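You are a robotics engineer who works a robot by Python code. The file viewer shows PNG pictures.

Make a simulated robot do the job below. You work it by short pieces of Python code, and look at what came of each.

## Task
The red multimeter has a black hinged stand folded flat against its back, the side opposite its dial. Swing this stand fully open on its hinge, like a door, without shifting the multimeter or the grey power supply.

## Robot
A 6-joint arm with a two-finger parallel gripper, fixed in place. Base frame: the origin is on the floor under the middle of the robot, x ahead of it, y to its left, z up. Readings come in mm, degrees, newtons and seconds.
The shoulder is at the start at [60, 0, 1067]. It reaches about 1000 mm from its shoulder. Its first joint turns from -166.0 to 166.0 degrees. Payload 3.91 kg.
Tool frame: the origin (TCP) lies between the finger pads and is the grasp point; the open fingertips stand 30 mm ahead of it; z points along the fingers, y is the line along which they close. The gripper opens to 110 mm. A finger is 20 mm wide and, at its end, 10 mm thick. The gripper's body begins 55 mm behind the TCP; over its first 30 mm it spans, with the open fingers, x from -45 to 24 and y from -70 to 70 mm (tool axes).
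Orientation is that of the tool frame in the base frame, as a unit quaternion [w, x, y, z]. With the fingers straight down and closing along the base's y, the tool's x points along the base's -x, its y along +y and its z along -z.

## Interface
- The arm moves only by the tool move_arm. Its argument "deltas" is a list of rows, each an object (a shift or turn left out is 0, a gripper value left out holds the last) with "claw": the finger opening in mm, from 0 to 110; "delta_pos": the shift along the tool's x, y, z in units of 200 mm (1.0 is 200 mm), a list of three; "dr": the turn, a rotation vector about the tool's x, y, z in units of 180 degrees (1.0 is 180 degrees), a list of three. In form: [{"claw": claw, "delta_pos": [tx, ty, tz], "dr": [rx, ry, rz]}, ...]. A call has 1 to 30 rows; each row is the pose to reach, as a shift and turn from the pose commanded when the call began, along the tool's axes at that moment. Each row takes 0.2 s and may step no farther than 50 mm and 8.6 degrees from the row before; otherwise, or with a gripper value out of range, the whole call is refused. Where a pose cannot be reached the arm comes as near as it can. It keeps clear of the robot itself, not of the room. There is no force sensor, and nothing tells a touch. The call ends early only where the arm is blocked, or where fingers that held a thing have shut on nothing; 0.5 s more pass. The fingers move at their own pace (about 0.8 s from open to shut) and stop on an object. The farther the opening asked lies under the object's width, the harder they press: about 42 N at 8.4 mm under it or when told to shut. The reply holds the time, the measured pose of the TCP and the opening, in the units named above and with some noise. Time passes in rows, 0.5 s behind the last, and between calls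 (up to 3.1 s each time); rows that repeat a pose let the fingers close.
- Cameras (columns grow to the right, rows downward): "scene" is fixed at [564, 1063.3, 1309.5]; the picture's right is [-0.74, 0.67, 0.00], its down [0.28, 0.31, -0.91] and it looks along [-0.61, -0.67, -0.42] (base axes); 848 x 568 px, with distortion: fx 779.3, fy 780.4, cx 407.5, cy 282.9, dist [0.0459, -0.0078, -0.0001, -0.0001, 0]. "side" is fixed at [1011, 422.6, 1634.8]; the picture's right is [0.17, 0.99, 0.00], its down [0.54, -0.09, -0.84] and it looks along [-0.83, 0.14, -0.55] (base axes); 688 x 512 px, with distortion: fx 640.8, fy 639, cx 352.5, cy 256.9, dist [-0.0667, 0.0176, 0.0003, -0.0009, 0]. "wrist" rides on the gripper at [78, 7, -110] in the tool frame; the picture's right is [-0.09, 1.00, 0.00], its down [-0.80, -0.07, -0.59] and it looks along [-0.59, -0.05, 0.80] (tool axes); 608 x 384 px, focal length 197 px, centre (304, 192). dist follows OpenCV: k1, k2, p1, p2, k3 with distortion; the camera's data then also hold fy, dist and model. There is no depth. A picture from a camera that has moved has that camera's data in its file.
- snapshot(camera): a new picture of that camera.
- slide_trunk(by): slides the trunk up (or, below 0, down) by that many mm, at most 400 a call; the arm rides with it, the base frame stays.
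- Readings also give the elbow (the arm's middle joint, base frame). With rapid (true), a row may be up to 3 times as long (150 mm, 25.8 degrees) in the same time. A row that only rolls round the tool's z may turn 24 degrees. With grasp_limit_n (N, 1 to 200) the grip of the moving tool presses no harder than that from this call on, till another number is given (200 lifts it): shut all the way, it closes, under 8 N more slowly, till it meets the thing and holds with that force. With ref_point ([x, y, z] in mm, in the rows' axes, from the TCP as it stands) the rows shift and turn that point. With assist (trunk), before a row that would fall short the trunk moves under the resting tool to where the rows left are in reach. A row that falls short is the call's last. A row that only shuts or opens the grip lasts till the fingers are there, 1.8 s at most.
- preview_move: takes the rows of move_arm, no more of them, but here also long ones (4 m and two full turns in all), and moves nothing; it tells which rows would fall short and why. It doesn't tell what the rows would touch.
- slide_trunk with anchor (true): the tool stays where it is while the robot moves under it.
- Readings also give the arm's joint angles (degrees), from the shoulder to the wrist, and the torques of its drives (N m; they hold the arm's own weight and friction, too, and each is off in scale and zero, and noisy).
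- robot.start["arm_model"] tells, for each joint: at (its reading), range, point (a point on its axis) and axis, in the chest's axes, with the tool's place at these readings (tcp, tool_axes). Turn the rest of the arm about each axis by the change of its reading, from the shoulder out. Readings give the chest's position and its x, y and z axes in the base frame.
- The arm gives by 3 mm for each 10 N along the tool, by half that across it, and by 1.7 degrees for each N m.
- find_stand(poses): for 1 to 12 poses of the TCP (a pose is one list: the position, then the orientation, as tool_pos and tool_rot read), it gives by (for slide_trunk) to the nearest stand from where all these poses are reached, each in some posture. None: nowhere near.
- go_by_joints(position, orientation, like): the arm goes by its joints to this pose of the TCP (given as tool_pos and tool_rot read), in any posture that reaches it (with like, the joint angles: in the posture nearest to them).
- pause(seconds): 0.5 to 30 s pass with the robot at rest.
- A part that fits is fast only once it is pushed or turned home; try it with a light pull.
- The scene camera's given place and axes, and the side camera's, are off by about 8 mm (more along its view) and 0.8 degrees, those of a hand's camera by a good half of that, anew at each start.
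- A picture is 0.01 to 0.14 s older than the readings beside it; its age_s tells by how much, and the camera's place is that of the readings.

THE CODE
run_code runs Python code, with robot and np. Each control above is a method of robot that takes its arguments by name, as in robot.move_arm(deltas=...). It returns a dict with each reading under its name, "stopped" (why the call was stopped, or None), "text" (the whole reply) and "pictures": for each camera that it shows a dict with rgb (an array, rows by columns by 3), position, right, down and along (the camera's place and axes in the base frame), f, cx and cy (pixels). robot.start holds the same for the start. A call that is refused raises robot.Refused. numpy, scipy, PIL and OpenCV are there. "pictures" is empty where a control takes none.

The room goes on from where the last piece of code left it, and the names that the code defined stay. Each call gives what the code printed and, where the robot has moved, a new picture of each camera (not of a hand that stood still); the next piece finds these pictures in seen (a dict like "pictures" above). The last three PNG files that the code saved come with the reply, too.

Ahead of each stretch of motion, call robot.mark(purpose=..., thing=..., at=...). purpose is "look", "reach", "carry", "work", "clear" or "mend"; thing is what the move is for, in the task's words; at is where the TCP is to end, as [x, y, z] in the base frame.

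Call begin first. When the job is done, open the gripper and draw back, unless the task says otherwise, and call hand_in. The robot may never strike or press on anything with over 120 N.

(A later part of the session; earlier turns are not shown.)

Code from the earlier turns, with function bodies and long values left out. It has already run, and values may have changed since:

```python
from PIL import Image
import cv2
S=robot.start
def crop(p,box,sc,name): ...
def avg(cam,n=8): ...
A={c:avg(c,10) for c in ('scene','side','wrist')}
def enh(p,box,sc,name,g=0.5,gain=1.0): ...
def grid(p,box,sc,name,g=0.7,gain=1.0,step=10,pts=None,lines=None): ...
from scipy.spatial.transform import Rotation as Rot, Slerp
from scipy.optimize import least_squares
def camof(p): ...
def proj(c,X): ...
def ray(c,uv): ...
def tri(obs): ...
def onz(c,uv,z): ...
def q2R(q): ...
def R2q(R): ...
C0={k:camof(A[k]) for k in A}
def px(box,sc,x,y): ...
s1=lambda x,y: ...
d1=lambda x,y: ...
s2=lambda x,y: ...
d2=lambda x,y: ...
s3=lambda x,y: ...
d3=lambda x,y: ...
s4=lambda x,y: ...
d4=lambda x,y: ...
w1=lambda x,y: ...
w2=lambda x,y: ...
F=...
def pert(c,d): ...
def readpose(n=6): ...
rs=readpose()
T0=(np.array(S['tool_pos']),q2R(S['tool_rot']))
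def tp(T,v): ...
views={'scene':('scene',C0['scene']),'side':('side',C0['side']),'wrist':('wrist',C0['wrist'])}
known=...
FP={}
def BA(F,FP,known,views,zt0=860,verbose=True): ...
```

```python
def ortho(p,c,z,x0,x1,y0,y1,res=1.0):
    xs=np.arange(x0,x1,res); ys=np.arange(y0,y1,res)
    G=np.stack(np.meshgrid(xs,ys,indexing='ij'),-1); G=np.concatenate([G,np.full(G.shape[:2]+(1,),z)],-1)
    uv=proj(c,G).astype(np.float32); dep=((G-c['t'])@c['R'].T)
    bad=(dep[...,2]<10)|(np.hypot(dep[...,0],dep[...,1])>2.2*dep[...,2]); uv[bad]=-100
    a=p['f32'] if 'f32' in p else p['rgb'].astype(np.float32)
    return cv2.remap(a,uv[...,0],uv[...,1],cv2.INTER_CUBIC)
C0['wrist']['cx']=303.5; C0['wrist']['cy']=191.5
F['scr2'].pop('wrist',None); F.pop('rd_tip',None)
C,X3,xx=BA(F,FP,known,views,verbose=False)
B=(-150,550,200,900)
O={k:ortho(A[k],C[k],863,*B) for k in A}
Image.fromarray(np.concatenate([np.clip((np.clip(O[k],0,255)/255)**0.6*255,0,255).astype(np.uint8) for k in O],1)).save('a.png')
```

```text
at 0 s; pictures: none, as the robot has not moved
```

View /workdir/runs/start0/a.png

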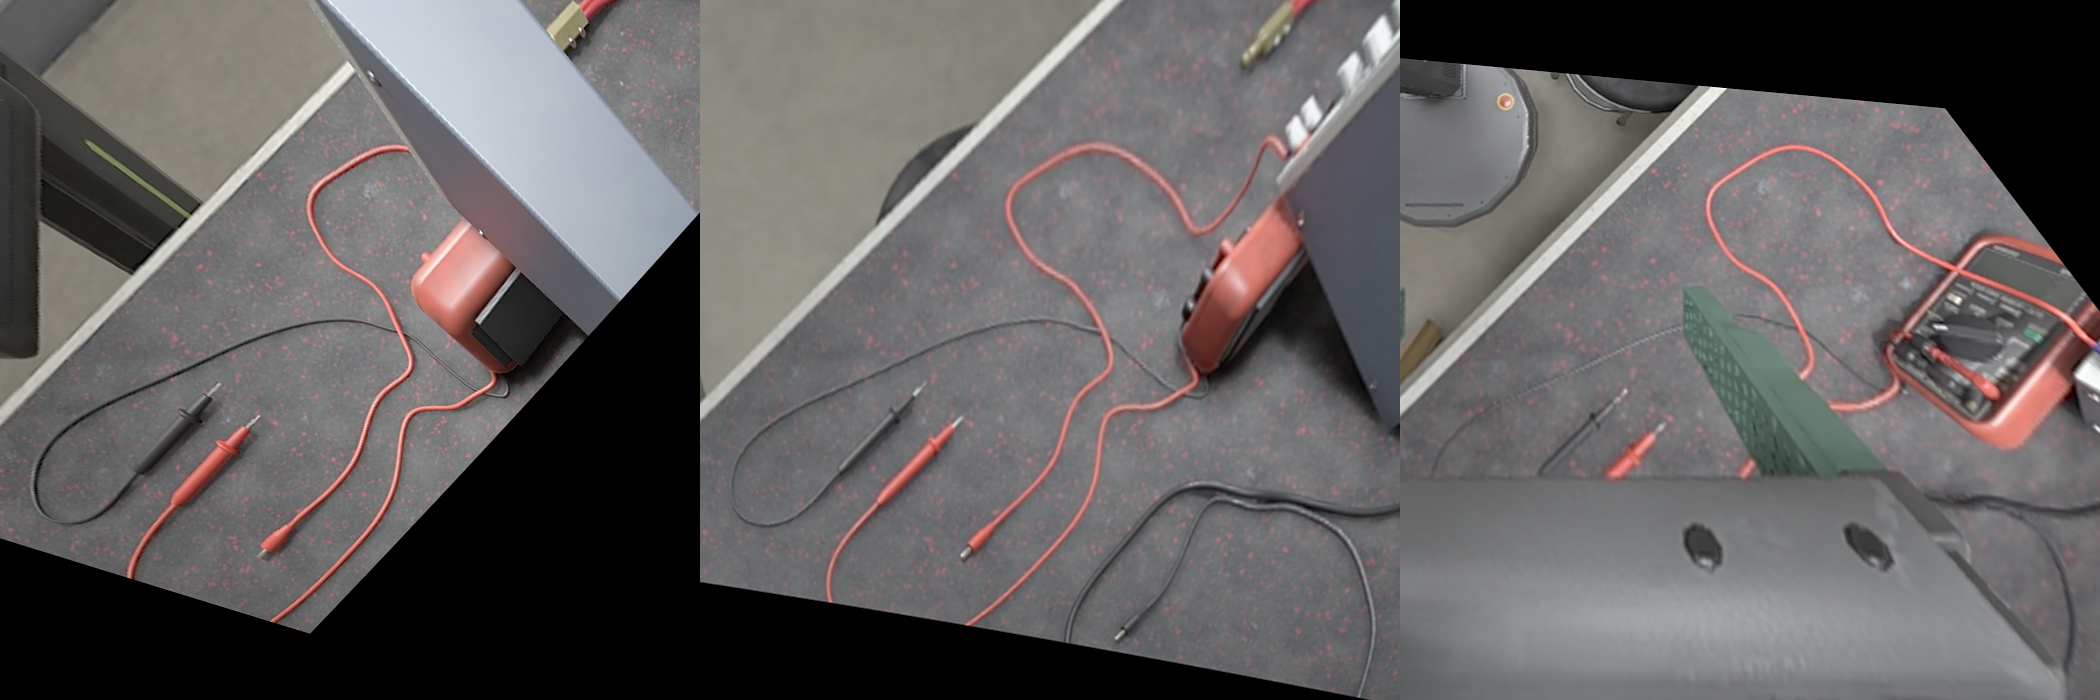

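```python
def feat(o):
    r=o[...,0]-0.5*(o[...,1]+o[...,2])
    bad=((o[...,0]>135)|(o.max(-1)<22)|(o[...,1]-o[...,0]>8)|(o[...,1]>100)).astype(np.uint8)
    bad=cv2.morphologyEx(bad,cv2.MORPH_OPEN,np.ones((2,2),np.uint8))
    n,l,st,_=cv2.connectedComponentsWithStats(bad); bad=np.isin(l,[i for i in range(1,n) if st[i,4]>60]).astype(np.uint8)
    f=cv2.GaussianBlur(r,(0,0),1.3)-cv2.GaussianBlur(r,(0,0),6)
    return f.astype(np.float32),cv2.dilate(bad,np.ones((7,7),np.uint8))
def matchplane(pics,cams,z,B,ref='side',h=18,sr=7,step=30,thr=0.7):
    O={k:feat(ortho(pics[k],cams[k],z,*B)) for k in pics}; FP={}
    H,W=O[ref][0].shape
    for i in range(h+sr,H-h-sr-1,step):
        for j in range(h+sr,W-h-sr-1,step):
            if O[ref][1][i-h:i+h+1,j-h:j+h+1].any(): continue
            t=O[ref][0][i-h:i+h+1,j-h:j+h+1]
            if t.std()<1.2: continue
            o={ref:proj(cams[ref],[B[0]+i,B[2]+j,z])}
            for k in O:
                if k==ref or O[k][1][i-h:i+h+1,j-h:j+h+1].any(): continue
                m=cv2.matchTemplate(O[k][0][i-h-sr:i+h+sr+1,j-h-sr:j+h+sr+1],t,cv2.TM_CCOEFF_NORMED)
                a,b=np.unravel_index(m.argmax(),m.shape)
                if m[a,b]<thr or a in(0,2*sr) or b in(0,2*sr): continue
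                da=0.5*(m[a-1,b]-m[a+1,b])/(m[a-1,b]-2*m[a,b]+m[a+1,b]); db=0.5*(m[a,b-1]-m[a,b+1])/(m[a,b-1]-2*m[a,b]+m[a,b+1])
                o[k]=proj(cams[k],[B[0]+i+a-sr+da,B[2]+j+b-sr+db,z])
            if len(o)>1: FP[(i,j)]=o
    return FP
FP=matchplane(A,C,863,(-300,550,150,1000),step=32)
print(len(FP),sum('scene' in o for o in FP.values()),sum('wrist' in o for o in FP.values()))
C,X3,xx=BA(F,FP,known,views,863)
```

```text
71 41 44
cams [[  8.66  -7.45 -13.28  -0.3   -0.22  -0.32]
 [ -0.72   2.62  11.89   0.23  -0.21   0.05]
 [  0.49  -0.23   4.76  -0.07   0.2   -0.1 ]] zt 859.8918828385409 cost 20.1413925649226
bk_tip [234.85 425.58 867.18] [-0.07  0.11  0.07 -0.23 -0.14 -0.02]
bk_nose [248.   413.3  866.85] [-0.08  0.17 -0.08 -0.29]
bk_ring [267.37 393.96 866.13] [ 0.29  0.07 -0.27  0.16  0.07  0.53]
rd_nose [279.93 452.08 867.29] [ 0.16 -0.03  0.26  0.09 -0.51  0.28]
rd_ring [299.3  433.22 867.44] [ 0.14 -0.27  0.05  0.54  0.12  0.01]
rd_end [354.75 378.3  865.92] [ 0.01 -0.02  0.01  0.03]
plug [399.33 469.47 865.39] [ 0.1  -0.21  0.15  0.39]
scr1 [ 198.12  786.24 1058.37] [ 0.07 -0.16  0.04  0.43]
scr2 [175.47 756.96 951.74] [-0.16  0.35 -0.17 -1.13]
psu_tl [ 203.01  792.44 1094.57] [ 0.03 -0.07  0.01  0.19]
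psu_tr [ 140.65  841.61 1094.83] [ 0.02 -0.05  0.    0.14]
st_to [225.44 732.28 924.17] [-0.    0.01 -0.01 -0.02]
st_ti [222.84 728.62 925.7 ] [-0.11  0.24 -0.15 -0.63]
st_bo [219.16 725.27 868.93] [ 0.02 -0.04  0.03  0.09]
f+ [  54.15  420.56 1069.08] [-0.1   0.23 -0.01 -0.41]
f- [  53.79  300.41 1068.71] [-0.05  0.11 -0.01 -0.18]
gs1 [  68.47  401.58 1161.35] [ 0.02 -0.05 -0.    0.08]
gs2 [  68.02  380.91 1161.89] [ 0.03 -0.07 -0.    0.12]
[('scene', [-0.3, 0.3]), ('scene', [0.5, 0.2]), ('scene', [-0.4, -0.2]), ('scene', [-0.5, -0.3]), ('scene', [0.6, -0.6]), ('side', [0.0, -0.1]), ('side', [0.2, 0.0]), ('wrist', [0.3, -0.9]), ('wrist', [0.6, 0.7]), ('wrist', [0.1, -0.9]), ('wrist', [-0.8, 0.7])]
at 0 s; pictures: none, as the robot has not moved
```

```python
ZT=xx[18]
zs=924.8
for nm,c,uvs in [('sc outer',C['scene'],[s3(349,594),s3(940,566)]),('sc inner',C['scene'],[s3(343,549),s3(935,523)]),('sd outer',C['side'],[d3(581,582),d3(745,325)]),('sd inner',C['side'],[d3(552,572),d3(722,310)])]:
    a,b=[onz(c,uv,zs) for uv in uvs]; d=a-b; print(nm,a,b,np.degrees(np.arctan2(d[1],d[0])),np.linalg.norm(d))
for nm,c,uvs,z in [('meter top front sil',C['scene'],[s3(280,148),s3(870,139)],945),('meter hl',C['scene'],[s3(240,211),s3(880,191)],947),('side front',C['side'],[d3(300,365),d3(480,150)],945),('wrist top front hl',C['wrist'],[w2(370,745),w2(690,558)],945),('wrist bot front hl',C['wrist'],[w2(230,487),w2(730,150)],863)]:
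    a,b=[onz(c,uv,z) for uv in uvs]; d=a-b; print(nm,a,b,np.degrees(np.arctan2(d[1],d[0])),np.linalg.norm(d))
# stand bottom from scene if vertical
v=ray(C['scene'],s3(342,972)); t=C['scene']['t']; s=np.linalg.norm(X3['st_to'][:2]-t[:2])/np.linalg.norm(v[:2]); print(t+s*v)
grid(A['scene'],(396,470,466,550),14,'a.png',0.5,3)
grid(A['side'],(425,310,480,372),18,'b.png',0.6,2)
grid(A['side'],(430,205,630,385),6,'c.png',0.5,1.5)
```

```text
sc outer [225.96 732.81 924.8 ] [180.93 768.47 924.8 ] -38.374626534428764 57.442696693427166
sc inner [221.8  727.69 924.8 ] [176.45 763.95 924.8 ] -38.63908158675094 58.0708475601279
sd outer [226.22 732.13 924.8 ] [175.22 772.99 924.8 ] -38.69577374339942 65.34958352401901
sd inner [223.46 728.77 924.8 ] [171.27 770.78 924.8 ] -38.833781074679514 66.98937498288991
meter top front sil [200.85 696.57 945.  ] [155.64 735.96 945.  ] -41.06764291452599 59.96004852556477
meter hl [212.91 703.49 947.  ] [163.62 744.24 947.  ] -39.5782071206781 63.95171407374308
side front [196.84 698.27 945.  ] [153.23 737.67 945.  ] -42.09308528826589 58.77473050148952
wrist top front hl [200.03 689.68 945.  ] [152.77 730.84 945.  ] -41.05477663185455 62.676220651684545
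wrist bot front hl [175.73 707.2  863.  ] [ 94.26 782.49 863.  ] -42.74337166981039 110.93059254875779
[225.62 732.1  877.56]
at 0 s; pictures: a.png, b.png, c.png
```

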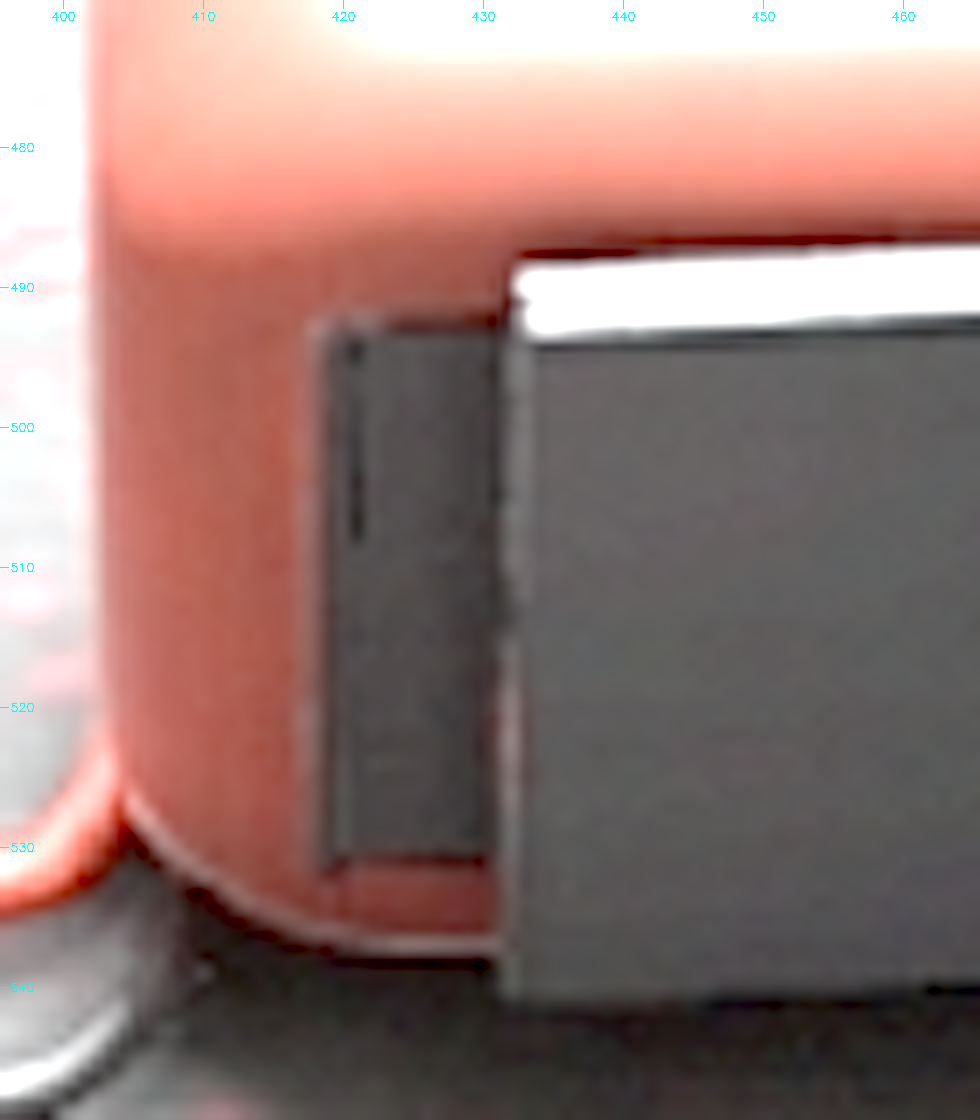

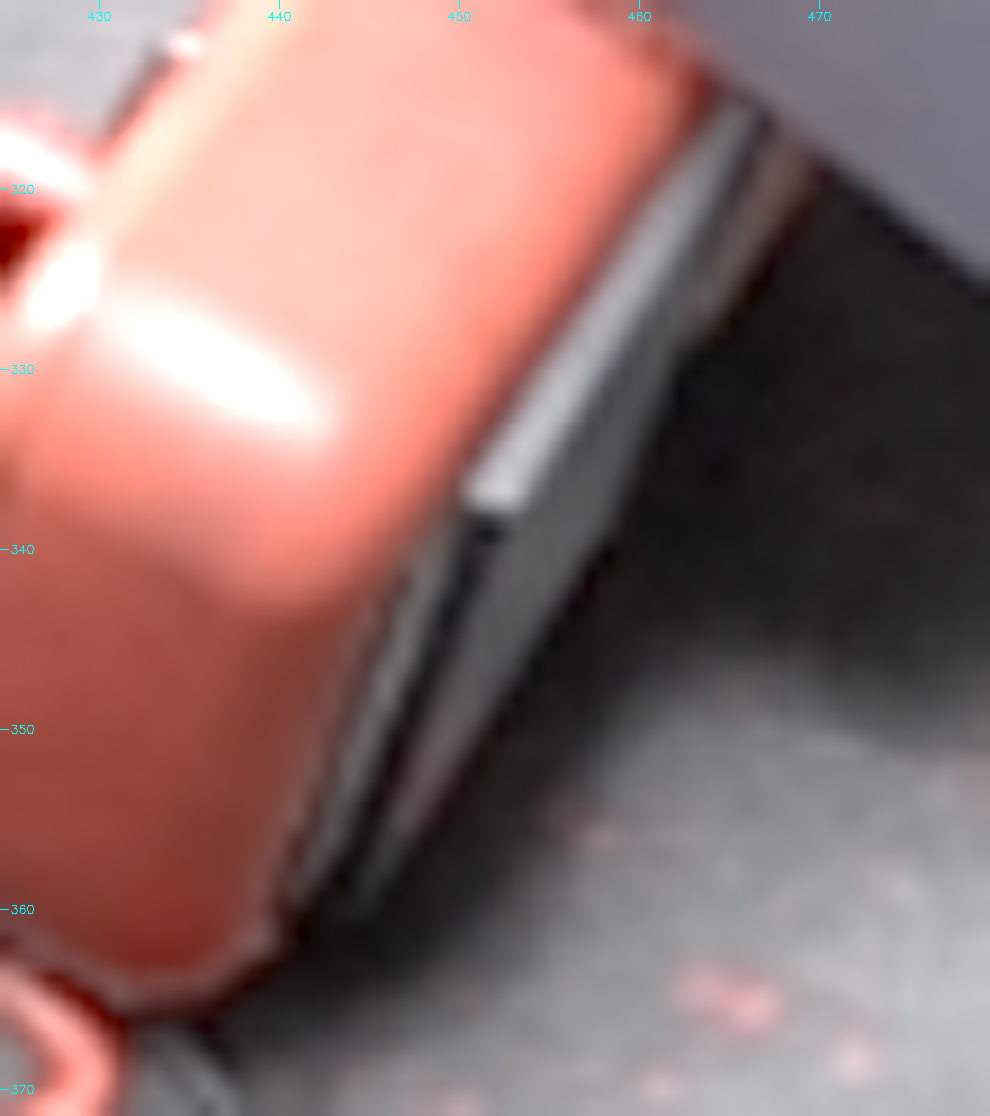

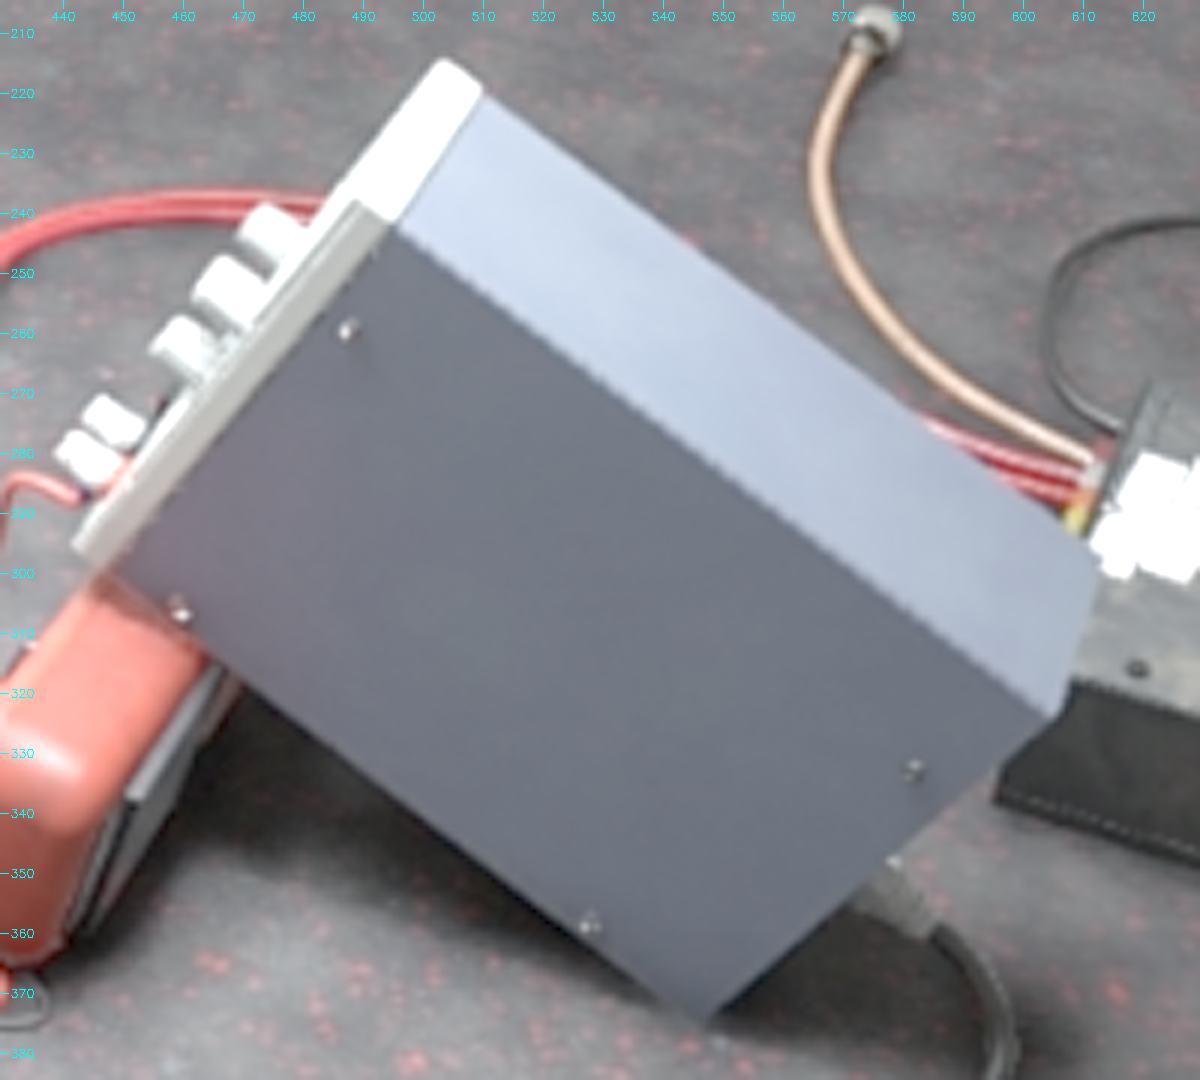

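```python
def onplane(c,uv,p0,n):
    v=ray(c,uv); return c['t']+v*((p0-c['t'])@n)/(v@n)
def frame(deg):
    a=np.radians(deg); return np.array([[np.cos(a),np.sin(a),0],[-np.sin(a),np.cos(a),0],[0,0,1]])
Fm=frame(-41.5); Om=np.array([225.6,732.3,ZT])
L=lambda X:(np.asarray(X)-Om)@Fm.T
G=lambda x:Om+np.asarray(x,float)@Fm
d5=lambda x,y:px((425,310),18,x,y); d6=lambda x,y:px((430,205),6,x,y); s5=lambda x,y:px((396,470),14,x,y)
print('hinge bottom',L(onz(C['side'],d5(608,525),877.5)),'free bottom',L(onz(C['side'],d5(372,905),877.5)),proj(C['side'],[225.6,732.3,877.5]))
ns=frame(-38.6)[1]
for uv in [d5(608,525),d5(680,345),d5(780,120),d5(372,905),d5(523,510)]: print('on plate',L(onplane(C['side'],uv,Om,ns)))
for k in ['scr1','scr2','psu_tl','psu_tr','st_to','st_ti']: print(k,L(X3[k]))
print('psu rear bottom',L(onz(C['side'],d6(703,1022),ZT)),L(onz(C['side'],d6(703,1022),ZT+5)))
up=frame(-38.3)[0]
for uv in [d6(703,1022),d6(1052,722),d6(400,226),d6(105,575),d6(72,545),d6(235,668),d6(588,923),d6(912,770)]: print('psu side',L(onplane(C['side'],uv,X3['scr1']-up*1.5,up)))
X,e=tri([(C['scene'],s5(330,328)),(C['side'],d5(400,590))]);print(L(X),e)
X,e=tri([(C['scene'],s5(330,868)),(C['side'],d5(285,900))]);print(L(X),e)
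# rounded box fit to silhouettes
sil=[('scene',[s3(280,148),s3(560,143),s3(870,139),s3(160,190),s3(110,260),s3(97,330),s3(99,500),s3(104,700),s3(112,830),s3(150,900),s3(230,943),s3(310,950)]),
('side',[d3(300,365),d3(390,255),d3(470,160),d3(225,475),d3(185,570),d3(125,720),d3(113,770),d3(340,912),d3(385,900),d3(425,862),d5(710,330),d5(815,165)]),
('wrist',[w2(230,475),w2(450,310),w2(690,150),w2(770,105),w2(850,95),w2(940,110),w2(1030,140),w2(110,620),w2(180,690),w2(290,780),w2(370,803),w2(450,780),w2(550,715),w2(650,655)])]
RY=[(C[c]['t'],ray(C[c],uv)) for c,l in sil for uv in l]
def sdf(p,x):
    yaw,roll,u1,ln,n1,th,z0,h,rc,re=x
    q=(p-Om)@frame(yaw).T-[u1-ln/2,n1-th/2,z0+h/2]
    q=q@Rot.from_euler('x',roll,degrees=True).as_matrix()
    a=np.abs(q[...,[0,2]])-[ln/2-rc,h/2-rc]
    d2=np.linalg.norm(np.maximum(a,0),axis=-1)+np.minimum(a.max(-1),0)-rc
    r=np.where(q[...,1]>0,re,3.0)
    w=np.stack([d2+r,np.abs(q[...,1])-th/2+r],-1)
    return np.linalg.norm(np.maximum(w,0),axis=-1)+np.minimum(w.max(-1),0)-r
PP=np.array([t+np.outer(np.arange(-150,150,0.5)+(G([-60,-25,40])-t)@v,v) for t,v in RY])
x0=np.array([-41.5,0,22,185,-8,45,0,84,18,10])
o=least_squares(lambda x:np.r_[sdf(PP,x).min(1),(x-x0)/[10,0.5,20,30,10,20,2,20,10,10]],x0)
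print(o.x,o.fun); xm=o.x
```

```text
hinge bottom [-55.8   -9.91  17.61] free bottom [ 7.04 -6.61 17.61] [450.43 358.79]
on plate [-32.    -1.62  38.76]
on plate [-48.72  -2.47  49.04]
on plate [-73.5   -3.72  59.53]
on plate [28.71  1.45 38.42]
on plate [-3.67 -0.19 61.99]
scr1 [-56.32  22.19 198.47]
scr2 [-53.88 -14.75  91.85]
psu_tl [-56.77  30.08 234.68]
psu_tr [-136.06   25.57  234.94]
st_to [-0.11 -0.12 64.28]
st_ti [ 0.37 -4.59 65.8 ]
psu rear bottom [-67.31 151.78   0.  ] [-61.74 152.64   5.  ]
psu side [-65.09 152.12   1.99]
psu side [-68.87 219.71 138.56]
psu side [-58.36  31.77 233.55]
psu side [-54.45 -38.29  93.08]
psu side [-53.84 -49.11 100.07]
psu side [-56.78   3.38  74.52]
psu side [-63.02 115.11  23.99]
psu side [-67.17 189.33 110.34]
[10.62 -6.09 60.2 ] [array([-0.07,  0.15]), array([-0.02, -0.07])]
[  9.92 -13.95  15.96] [array([ 0.4 , -0.94]), array([0.14, 0.45])]
[-41.96  -2.    23.79 172.4  -20.68  32.    -2.2   83.18  20.36  -2.62] [-0.53 -0.27 -0.04 -0.02 -0.06  0.41  0.22 -0.12 -0.76 -1.   -1.2  -1.46 -3.32 -3.13 -3.2  -3.1  -1.29  4.54  5.38 -0.76  0.07  1.07 -0.07 -0.41 -1.21  1.41
  0.26  1.61  0.38 -0.13 -1.76 -1.77 -1.2  -0.35  1.7   2.03  0.77  0.23 -0.05 -4.01  0.09 -0.42 -1.27 -0.65 -1.1  -0.04  0.24 -1.26]
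at 0 s; pictures: none, as the robot has not moved
```

```python
x0=np.array([-41.5,-10,22,185,-10,40,0,84,18,10])
o=least_squares(lambda x:np.r_[sdf(PP,x).min(1),(x-x0)/[10,10,20,30,10,20,5,20,10,10]],x0)
print(o.x,o.fun); xm=o.x
ax=X3['st_to']-X3['st_bo']; print(L(X3['st_bo']),np.linalg.norm(ax)); ax/=np.linalg.norm(ax); print(ax@Fm.T)
us=frame(-38.6)[0]; ns=np.cross(ax,us); ns/=np.linalg.norm(ns)
for uv in [d5(608,525),d5(680,345),d5(780,120),d5(372,905),d5(523,510)]: print('on plate',L(onplane(C['side'],uv,X3['st_to'],ns)))
for uv in [s3(349,594),s3(940,566),s3(340,972),s3(985,942)]: print('on plate sc',L(onplane(C['scene'],uv,X3['st_to'],ns)))
# 3D line directions from two planes
def line3(ca,ua,cb,ub):
    na=np.cross(ray(ca,ua[0]),ray(ca,ua[1])); nb=np.cross(ray(cb,ub[0]),ray(cb,ub[1])); d=np.cross(na,nb); d/=np.linalg.norm(d); return d*np.sign(d[0])
d=line3(C['scene'],[s3(349,594),s3(940,566)],C['side'],[d3(581,582),d3(745,325)]); print((d@Fm.T).round(3).tolist())
d=line3(C['scene'],[s3(340,972),s3(985,942)],C['side'],[d5(372,905),d5(608,525)]); print((d@Fm.T).round(3).tolist())
```

```text
[-40.89 -13.12  22.7  168.27  -9.64  45.07   1.32  79.42  18.5   10.54] [ 0.37  0.37  0.25 -0.1  -0.37  0.62  0.46  0.34  0.12  0.12 -0.15 -0.14  0.18 -0.15 -0.71  0.28 -0.01  0.04 -0.02  0.62 -0.04  0.09  0.44 -0.38 -0.74  1.15
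 -0.57  0.12 -0.46  0.34 -0.01 -0.98 -0.54 -0.28  0.27  1.08 -0.54 -1.19  0.06 -0.31  0.03 -0.56  0.04  0.25  0.26 -0.23  0.05  0.05]
[-0.16 -9.53  9.04] 56.03287988751596
[0.   0.17 0.99]
on plate [-62.51 -12.24  11.65]
on plate [-67.36  -8.85  33.03]
on plate [-79.96  -5.88  54.22]
on plate [ 0.08 -9.2  10.93]
on plate [-6.92 -1.35 59.1 ]
on plate sc [-0.11 -0.12 64.29]
on plate sc [-57.51  -2.99  64.51]
on plate sc [-0.15 -9.54  9.  ]
on plate sc [-66.01 -12.9    8.85]
[0.999, 0.047, -0.007]
[0.999, 0.054, 0.005]
at 0 s; pictures: none, as the robot has not moved
```

```python
us=frame(-38.6)[0]; nh=frame(-38.6)[1]; ez=np.array([0,0,1.])
tl=np.radians(10.3); ax=np.cos(tl)*ez+np.sin(tl)*nh; ns=np.cross(ax,us)
Pc=X3['st_to'].copy(); FPm=np.array([us,ns,ax])
Lp=lambda X:(np.asarray(X)-Pc)@FPm.T
Gp=lambda x:Pc+np.asarray(x,float)@FPm
al=np.radians(22)
Rw=np.array([np.cos(al)*us-np.sin(al)*ax,-ns,-np.cos(al)*ax-np.sin(al)*us]).T
W=26.
tipc=np.array([10,W/2+10,30.])   # lowest back corner of the working finger
def tcp_for(p,R=None): 
    R=Rw if R is None else R
    return Gp(p)-R@tipc
cmd=[T0[0].copy(),T0[1].copy()]
def rows_of(poses,claws=None):
    rows=[]
    for i,(p,R) in enumerate(poses):
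        r=dict(delta_pos=((p-cmd[0])@cmd[1]/200).tolist(),dr=(Rot.from_matrix(cmd[1].T@R).as_rotvec()/np.pi).tolist())
        if claws is not None: r['claw']=float(claws[i])
        rows.append(r)
    return rows
LOG=[]
def go(poses,claws=None,**kw):
    r=robot.move_arm(deltas=rows_of(poses,claws),**kw)
    cmd[0],cmd[1]=poses[-1][0].copy(),poses[-1][1].copy()
    LOG.append((cmd[0].copy(),r))
    print('stopped',r['stopped'],'pos',r['tool_pos'],'err(plate axes)',(np.array(r['tool_pos'])-cmd[0])@FPm.T,'rot err',np.degrees(Rot.from_matrix(cmd[1].T@q2R(r['tool_rot'])).as_rotvec()),'open',r['opening'])
    print(' q',r['joint angles'],'tau',r['joint torques'],'t',r['clock'],'chest',r['chest position'])
    return r
ph=tcp_for((-6,-2,24)); print(ph,R2q(Rw))
N=24
def trap(t,a=0.2):
    t=np.clip(t,0,1); v=1/(1-a)
    return np.where(t<a,v*t*t/(2*a),np.where(t>1-a,1-v*(1-t)**2/(2*a),v*(t-a/2)))
sl=Slerp([0,1],Rot.from_matrix([cmd[1],Rw]))
b=[cmd[0],cmd[0]+0.45*(ph-cmd[0])*[1,1,0]+us*15,ph+ez*75+us*25-nh*15,ph]
def bez(b,s): return (1-s)**3*b[0]+3*s*(1-s)**2*b[1]+3*s*s*(1-s)*b[2]+s**3*b[3]
path=[(bez(b,float(trap(i/N))),sl(float(trap(i/(N-3),0.15))).as_matrix()) for i in range(1,N+1)]
claws=[110 if i<8 else W for i in range(N)]
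def handpts(w):
    P=[(x,y,z) for x in(-24,24) for y in(-70,70) for z in(-55,-110)]+[(-45,y,z) for y in(-20,20) for z in(-55,-110)]+[(x,s*(w/2+15),z) for x in(-10,10) for s in(-1,1) for z in(30,-50)]+[(100,y,z) for y in(-15,30) for z in(-100,-140)]
    P+=[(50*np.cos(a),50*np.sin(a),z) for a in np.arange(0,6.28,.5) for z in(-140,-200)]
    return np.array(P,float)
pv=cmd[0]
for (p,R),w in zip(path,claws):
    H=(tp((p,R),handpts(w))-Om)@frame(-38.3).T
    near=H[H[:,1]>-110]
    print(L(p),round(np.linalg.norm(p-pv),1),'min u near psu',near[:,0].min().round(1) if len(near) else None,'min z',H[:,2].min().round(1)); pv=p
print(robot.preview_move(deltas=rows_of(path,claws))['text'])
```

```text
[241.37 758.71 975.08] [np.float64(0.020351794694644244), np.float64(0.9170597070714713), np.float64(-0.3392972953427313), np.float64(-0.20848175817514963)]
[ 113.23 -398.38  239.1 ] 3.2 min u near psu None min z 208.9
[ 111.32 -388.82  239.04] 9.7 min u near psu None min z 207.8
[ 108.07 -372.81  238.76] 16.3 min u near psu None min z 205.9
[ 103.42 -350.28  238.02] 23.0 min u near psu None min z 203.0
[  97.32 -321.37  236.47] 29.6 min u near psu None min z 199.4
[  90.62 -290.45  234.1 ] 31.7 min u near psu None min z 195.1
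[  83.8  -259.81  231.  ] 31.5 min u near psu None min z 190.2
[  76.9  -229.63  227.19] 31.2 min u near psu None min z 184.7
[  69.94 -200.13  222.69] 30.6 min u near psu None min z 187.0
[  62.98 -171.5   217.53] 29.9 min u near psu None min z 181.3
[  56.05 -143.94  211.72] 29.0 min u near psu 61.2 min z 175.1
[  49.18 -117.66  205.27] 27.9 min u near psu 20.9 min z 168.3
[ 42.42 -92.85 198.22] 26.7 min u near psu 0.8 min z 161.0
[ 35.81 -69.72 190.58] 25.2 min u near psu -12.9 min z 153.2
[ 29.38 -48.47 182.36] 23.7 min u near psu -11.9 min z 145.0
[ 23.17 -29.3  173.59] 22.0 min u near psu -10.1 min z 136.3
[ 17.22 -12.41 164.29] 20.2 min u near psu -12.4 min z 127.3
[ 11.58   2.   154.48] 18.3 min u near psu -14.2 min z 117.8
[  6.27  13.73 144.17] 16.5 min u near psu -16.0 min z 107.8
[  1.65  22.08 134.12] 13.9 min u near psu -18.7 min z 98.0
[ -1.71  26.75 125.99] 10.0 min u near psu -21.4 min z 89.9
[ -3.97  29.04 120.04] 6.8 min u near psu -23.5 min z 84.0
[ -5.26  29.99 116.41] 4.0 min u near psu -24.7 min z 80.4
[ -5.68  30.23 115.19] 1.3 min u near psu -25.1 min z 79.1
every row is in reach
at 0 s; pictures: scene, wrist, side
```

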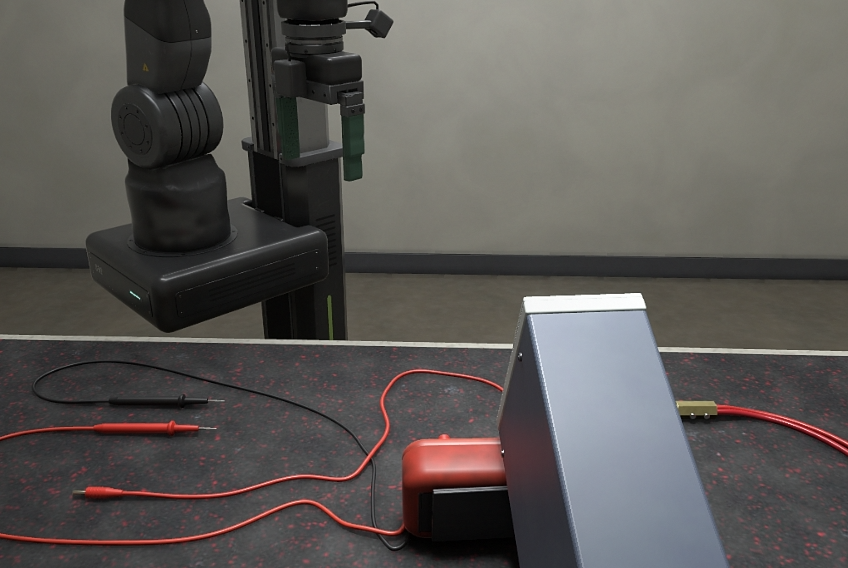

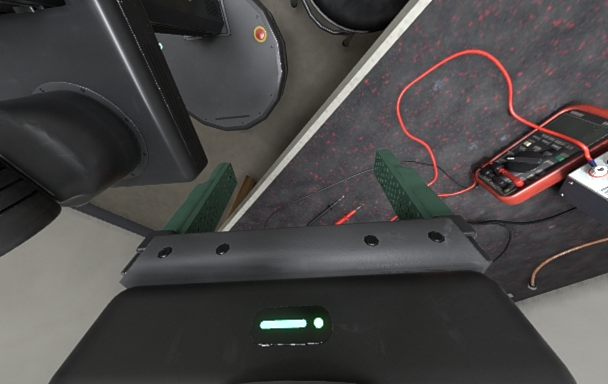

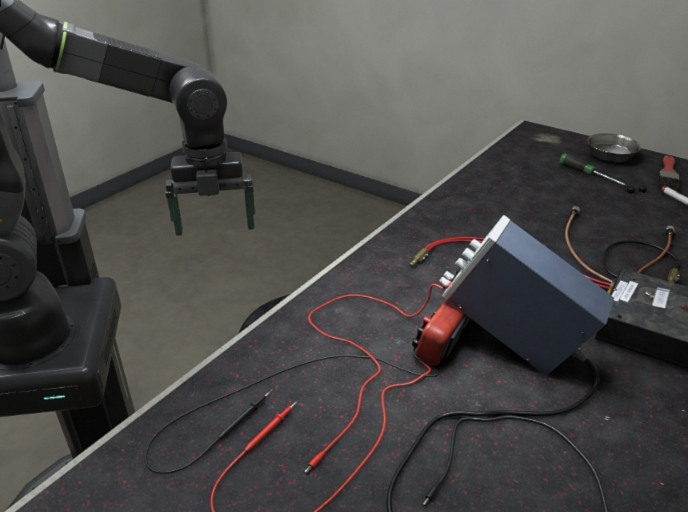

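```python
robot.mark(purpose='reach',thing='black hinged stand',at=tcp_for((-6,-3.5,0)).tolist())
r=go(path,claws)
def look(n=6):
    return {c:avg(c,n) for c in ('scene','side','wrist')}
A1=look(); T1=(np.array(r['tool_pos']),q2R(r['tool_rot']))
grid(A1['wrist'],(220,60,400,240),6,'a.png',0.6,1.3)
grid(A1['scene'],(370,400,530,560),7,'b.png',0.6,1.3)
grid(A1['side'],(405,280,505,380),10,'c.png',0.6,1.3)
```

```text
stopped None pos [242.4, 758.8, 978.6] err(plate axes) [0.74 0.07 3.59] rot err [-0.05 -0.17 -0.15] open 25.8
 q [-74.5, 78.4, 0.0, 5.0, 24.5, 96.2, -62.2] tau [0.39, -23.91, -0.05, -7.71, -0.68, 0.02, 0.03] t 5.8 chest [0.5, 2.5, 1066.6]
at 6 s; pictures: scene, wrist, side, a.png, b.png, c.png
```

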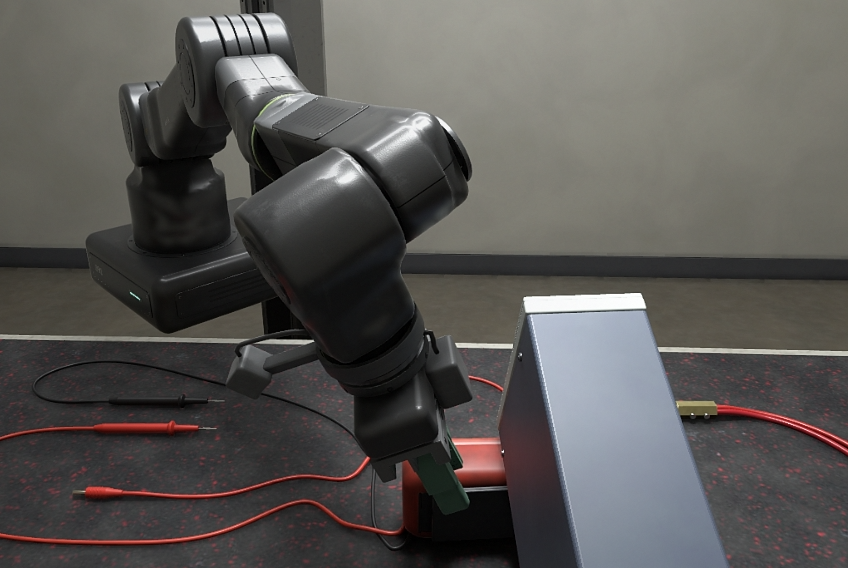

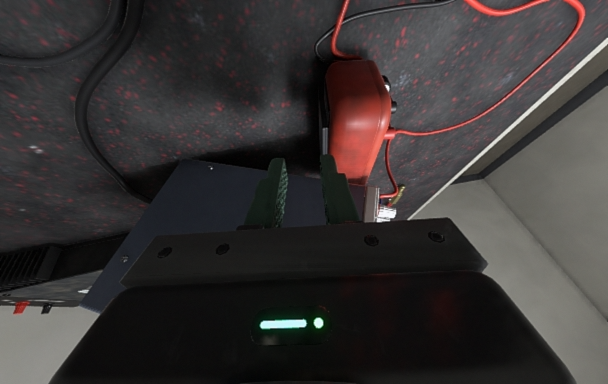

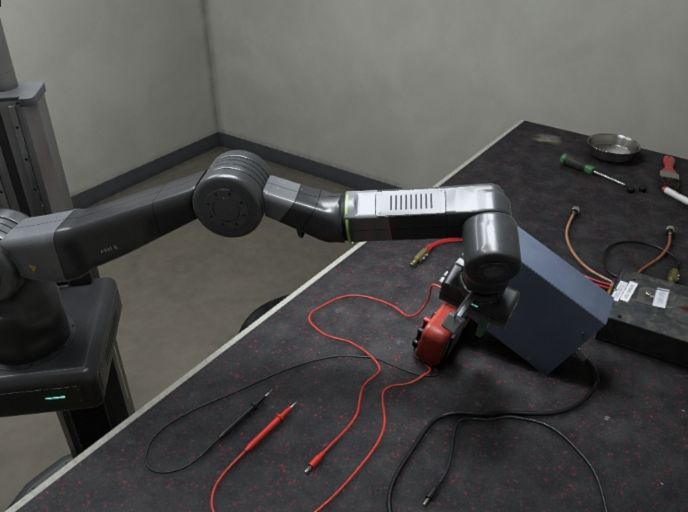

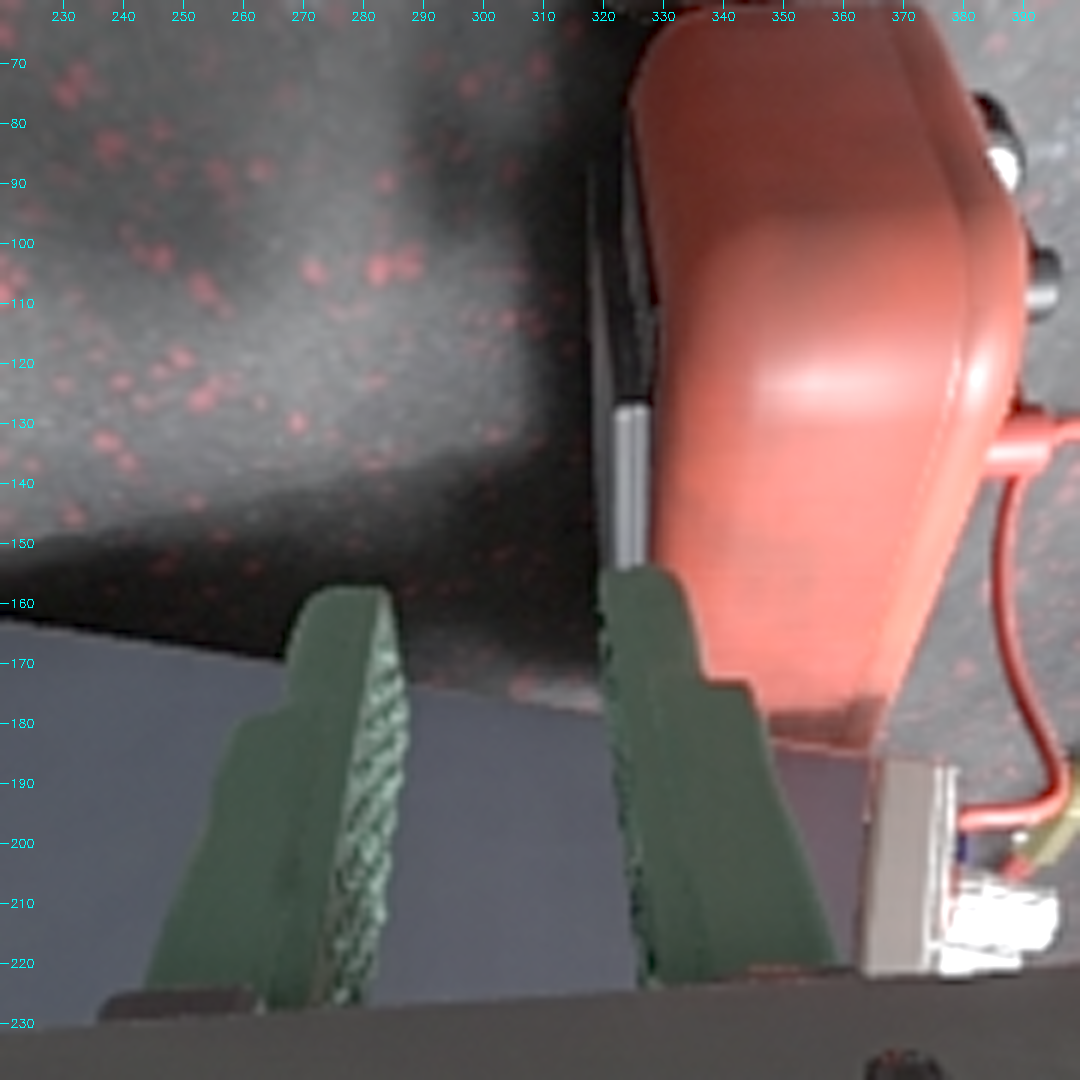

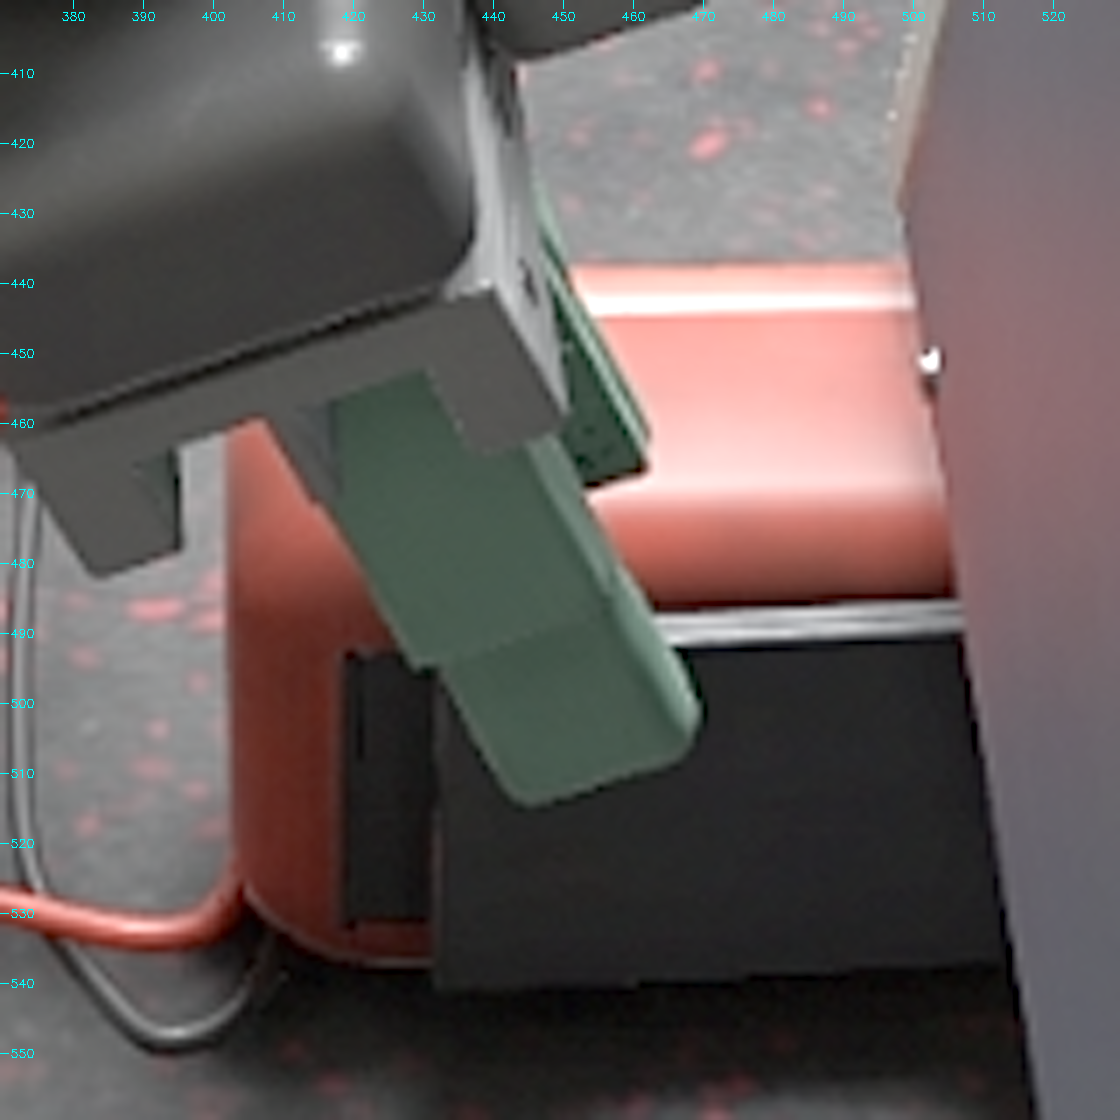

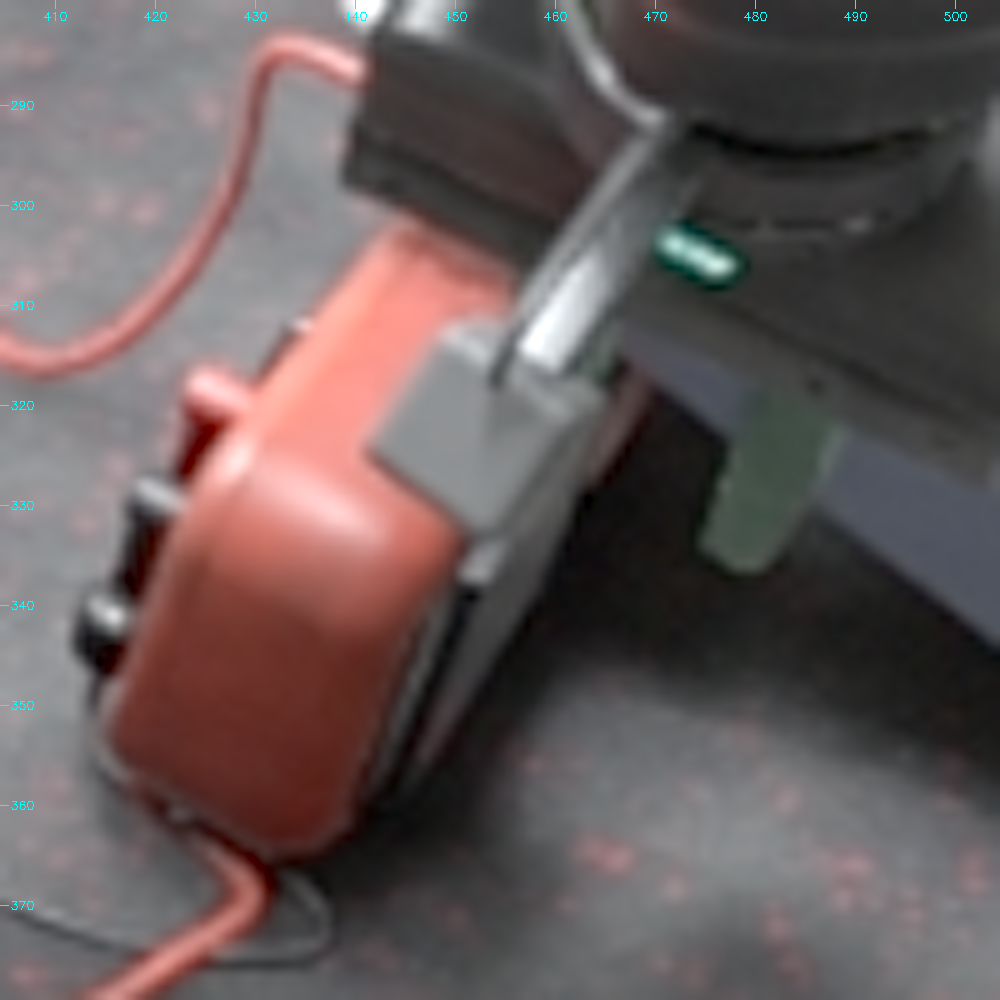

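```python
def wcam(p):
    c=camof(p); c['cx']=303.5; c['cy']=191.5; return c
cw1=wcam(A1['wrist'])
print(r['text'])
print(r['pictures']['wrist']['position'] if r['pictures'] else None,A1['wrist']['position'],seen['wrist']['position'],robot.snapshot(camera='wrist')['pictures']['wrist']['position'])
camT=((C0['wrist']['t']-T0[0])@T0[1], C0['wrist']['R']@T0[1]); print(camT)
def toolfrom(c):
    R=c['R'].T@camT[1]; return (c['t']-R@camT[0],R)
T1b=toolfrom(cw1); print(T1b[0],T1[0])
cw1c=pert(cw1,xx[12:18])
w3=lambda x,y:px((220,60),6,x,y); s6=lambda x,y:px((370,400),7,x,y); d7=lambda x,y:px((405,280),10,x,y)
print('wrist st_to',proj(cw1c,X3['st_to']),w3(613,405),'ti',proj(cw1c,X3['st_ti']),w3(648,403),'bo',proj(cw1c,X3['st_bo']),w3(590,160))
print('wrist fingers',proj(cw1c,tp(T1b,[(10,12.9,30),(10,22.9,30),(10,-12.9,30),(10,-22.9,30)])),w3(601,570),w3(385,586))
print('scene',proj(C['scene'],tp(T1b,[(-10,12.9,30),(10,-22.9,30),(-10,-22.9,30)])),s6(650,470),s6(520,812),s6(708,745))
print('side',proj(C['side'],tp(T1b,[(10,-12.9,30),(10,-22.9,30)])),d7(698,550),d7(757,580))
pics={'side':A['side'],'w1':A1['wrist'],'scene':A['scene']}
FP1=matchplane(pics,{'side':C['side'],'w1':cw1c,'scene':C['scene']},ZT,(50,450,500,1000),step=20,h=15,sr=9,thr=0.6)
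FP1={('a',)+k:v for k,v in FP1.items() if 'w1' in v}; print(len(FP1))
for k,v in FP1.items(): print(k,onz(cw1c,v['w1'],ZT)-onz(C['side'],v['side'],ZT))
grid(A1['wrist'],(300,65,360,165),11,'a.png',0.5,2)
O=[ortho(A['side'],C['side'],ZT,50,450,500,1000,0.7),ortho(A1['wrist'],cw1c,ZT,50,450,500,1000,0.7)]
Image.fromarray(np.concatenate([np.clip((np.clip(o,0,255)/255)**0.6*255,0,255).astype(np.uint8) for o in O],1)).save('b.png')
```

```text
clock: 5.8
tool_pos: [242.4, 758.8, 978.6]
tool_rot: [0.02, 0.917, -0.338, -0.21]
opening: 25.8
joint angles: [-74.5, 78.4, 0.0, 5.0, 24.5, 96.2, -62.2]
joint torques: [0.39, -23.91, -0.05, -7.71, -0.68, 0.02, 0.03]
elbow: [169.8, 399.3, 1203.7]
joints allow a turn about the tool's z of: [230.0, -110.0]
trunk travel left (down, up): [-482.0, 58.0]
chest position: [0.5, 2.5, 1066.6]
chest axes: [[1.0, 0.0, -0.0003], [0.0, 1.0, -0.0028], [0.0003, 0.0028, 1.0]]
None [ 334.8  692.7 1049.9] [ 334.8  692.7 1049.9] [ 334.8  692.7 1049.9]
(array([  78.1 ,    7.38, -109.21]), array([[-0.09,  1.  , -0.  ],
       [-0.8 , -0.07, -0.59],
       [-0.59, -0.05,  0.8 ]]))
[242.47 759.03 978.08] [242.4 758.8 978.6]
wrist st_to [326.76 122.62] (321.75, 127.08333333333333) ti [332.79 122.41] (327.5833333333333, 126.75) bo [320.42  83.49] (317.9166666666667, 86.25)
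wrist fingers [[318.73 153.81]
 [332.15 152.68]
 [284.55 156.69]
 [271.48 157.79]] (319.75, 154.58333333333331) (283.75, 157.25)
scene [[467.72 469.89]
 [447.76 517.57]
 [474.45 509.23]] (462.42857142857144, 466.7142857142857) (443.8571428571429, 515.5714285714286) (470.7142857142857, 506.0)
side [[477.22 333.91]
 [482.8  336.6 ]] (474.35, 334.55) (480.25, 337.55)
49
('a', 24, 64) [-0.62  4.85  0.  ]
('a', 24, 84) [-0.46  4.67  0.  ]
('a', 24, 104) [-0.8   5.57  0.  ]
('a', 24, 124) [-0.78  5.04  0.  ]
('a', 24, 144) [-1.04  4.96  0.  ]
('a', 44, 84) [-0.6   4.86  0.  ]
('a', 44, 104) [-0.24  4.69  0.  ]
('a', 44, 124) [-0.09  4.66  0.  ]
('a', 44, 144) [-0.96  5.1   0.  ]
('a', 44, 164) [-1.13  5.09  0.  ]
('a', 64, 104) [-0.11  4.69  0.  ]
('a', 64, 124) [-0.19  4.98  0.  ]
('a', 64, 144) [-0.37  5.02  0.  ]
('a', 64, 164) [-0.36  4.66  0.  ]
('a', 84, 124) [-0.65  5.24  0.  ]
('a', 104, 124) [-0.98  6.1   0.  ]
('a', 124, 144) [0.14 5.33 0.  ]
('a', 144, 164) [0.48 4.28 0.  ]
('a', 164, 284) [-0.36  5.6   0.  ]
('a', 184, 284) [0.14 5.37 0.  ]
('a', 184, 304) [-0.46  5.54  0.  ]
('a', 204, 244) [-0.88  5.49  0.  ]
('a', 204, 264) [-0.28  5.63  0.  ]
('a', 204, 284) [-0.65  5.6   0.  ]
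('a', 204, 304) [-1.06  5.77  0.  ]
('a', 204, 324) [ 0.09  5.43 -0.  ]
('a', 224, 244) [0.18 5.42 0.  ]
('a', 224, 264) [-0.31  5.62  0.  ]
('a', 224, 284) [-0.63  5.8   0.  ]
('a', 224, 304) [-0.49  5.5   0.  ]
('a', 224, 324) [-0.37  5.67  0.  ]
('a', 224, 344) [-0.33  5.7   0.  ]
('a', 244, 264) [-0.05  5.48 -0.  ]
('a', 244, 284) [-0.04  5.4  -0.  ]
('a', 244, 304) [-1.34  5.73  0.  ]
('a', 244, 324) [-0.82  5.9   0.  ]
('a', 244, 344) [-0.63  6.18  0.  ]
('a', 244, 364) [-0.65  5.86  0.  ]
('a', 264, 284) [0.01 5.52 0.  ]
('a', 264, 304) [0.39 5.35 0.  ]
('a', 264, 344) [-0.02  5.58  0.  ]
('a', 264, 364) [-0.36  5.72  0.  ]
('a', 264, 384) [-0.39  5.57  0.  ]
('a', 264, 404) [-0.79  6.09 -0.  ]
('a', 284, 344) [-0.12  5.79  0.  ]
('a', 284, 364) [-0.02  5.76  0.  ]
('a', 284, 384) [-0.26  5.93  0.  ]
('a', 324, 444) [-0.17  5.95  0.  ]
('a', 324, 464) [0.02 5.88 0.  ]
at 6 s; pictures: a.png, b.png
```

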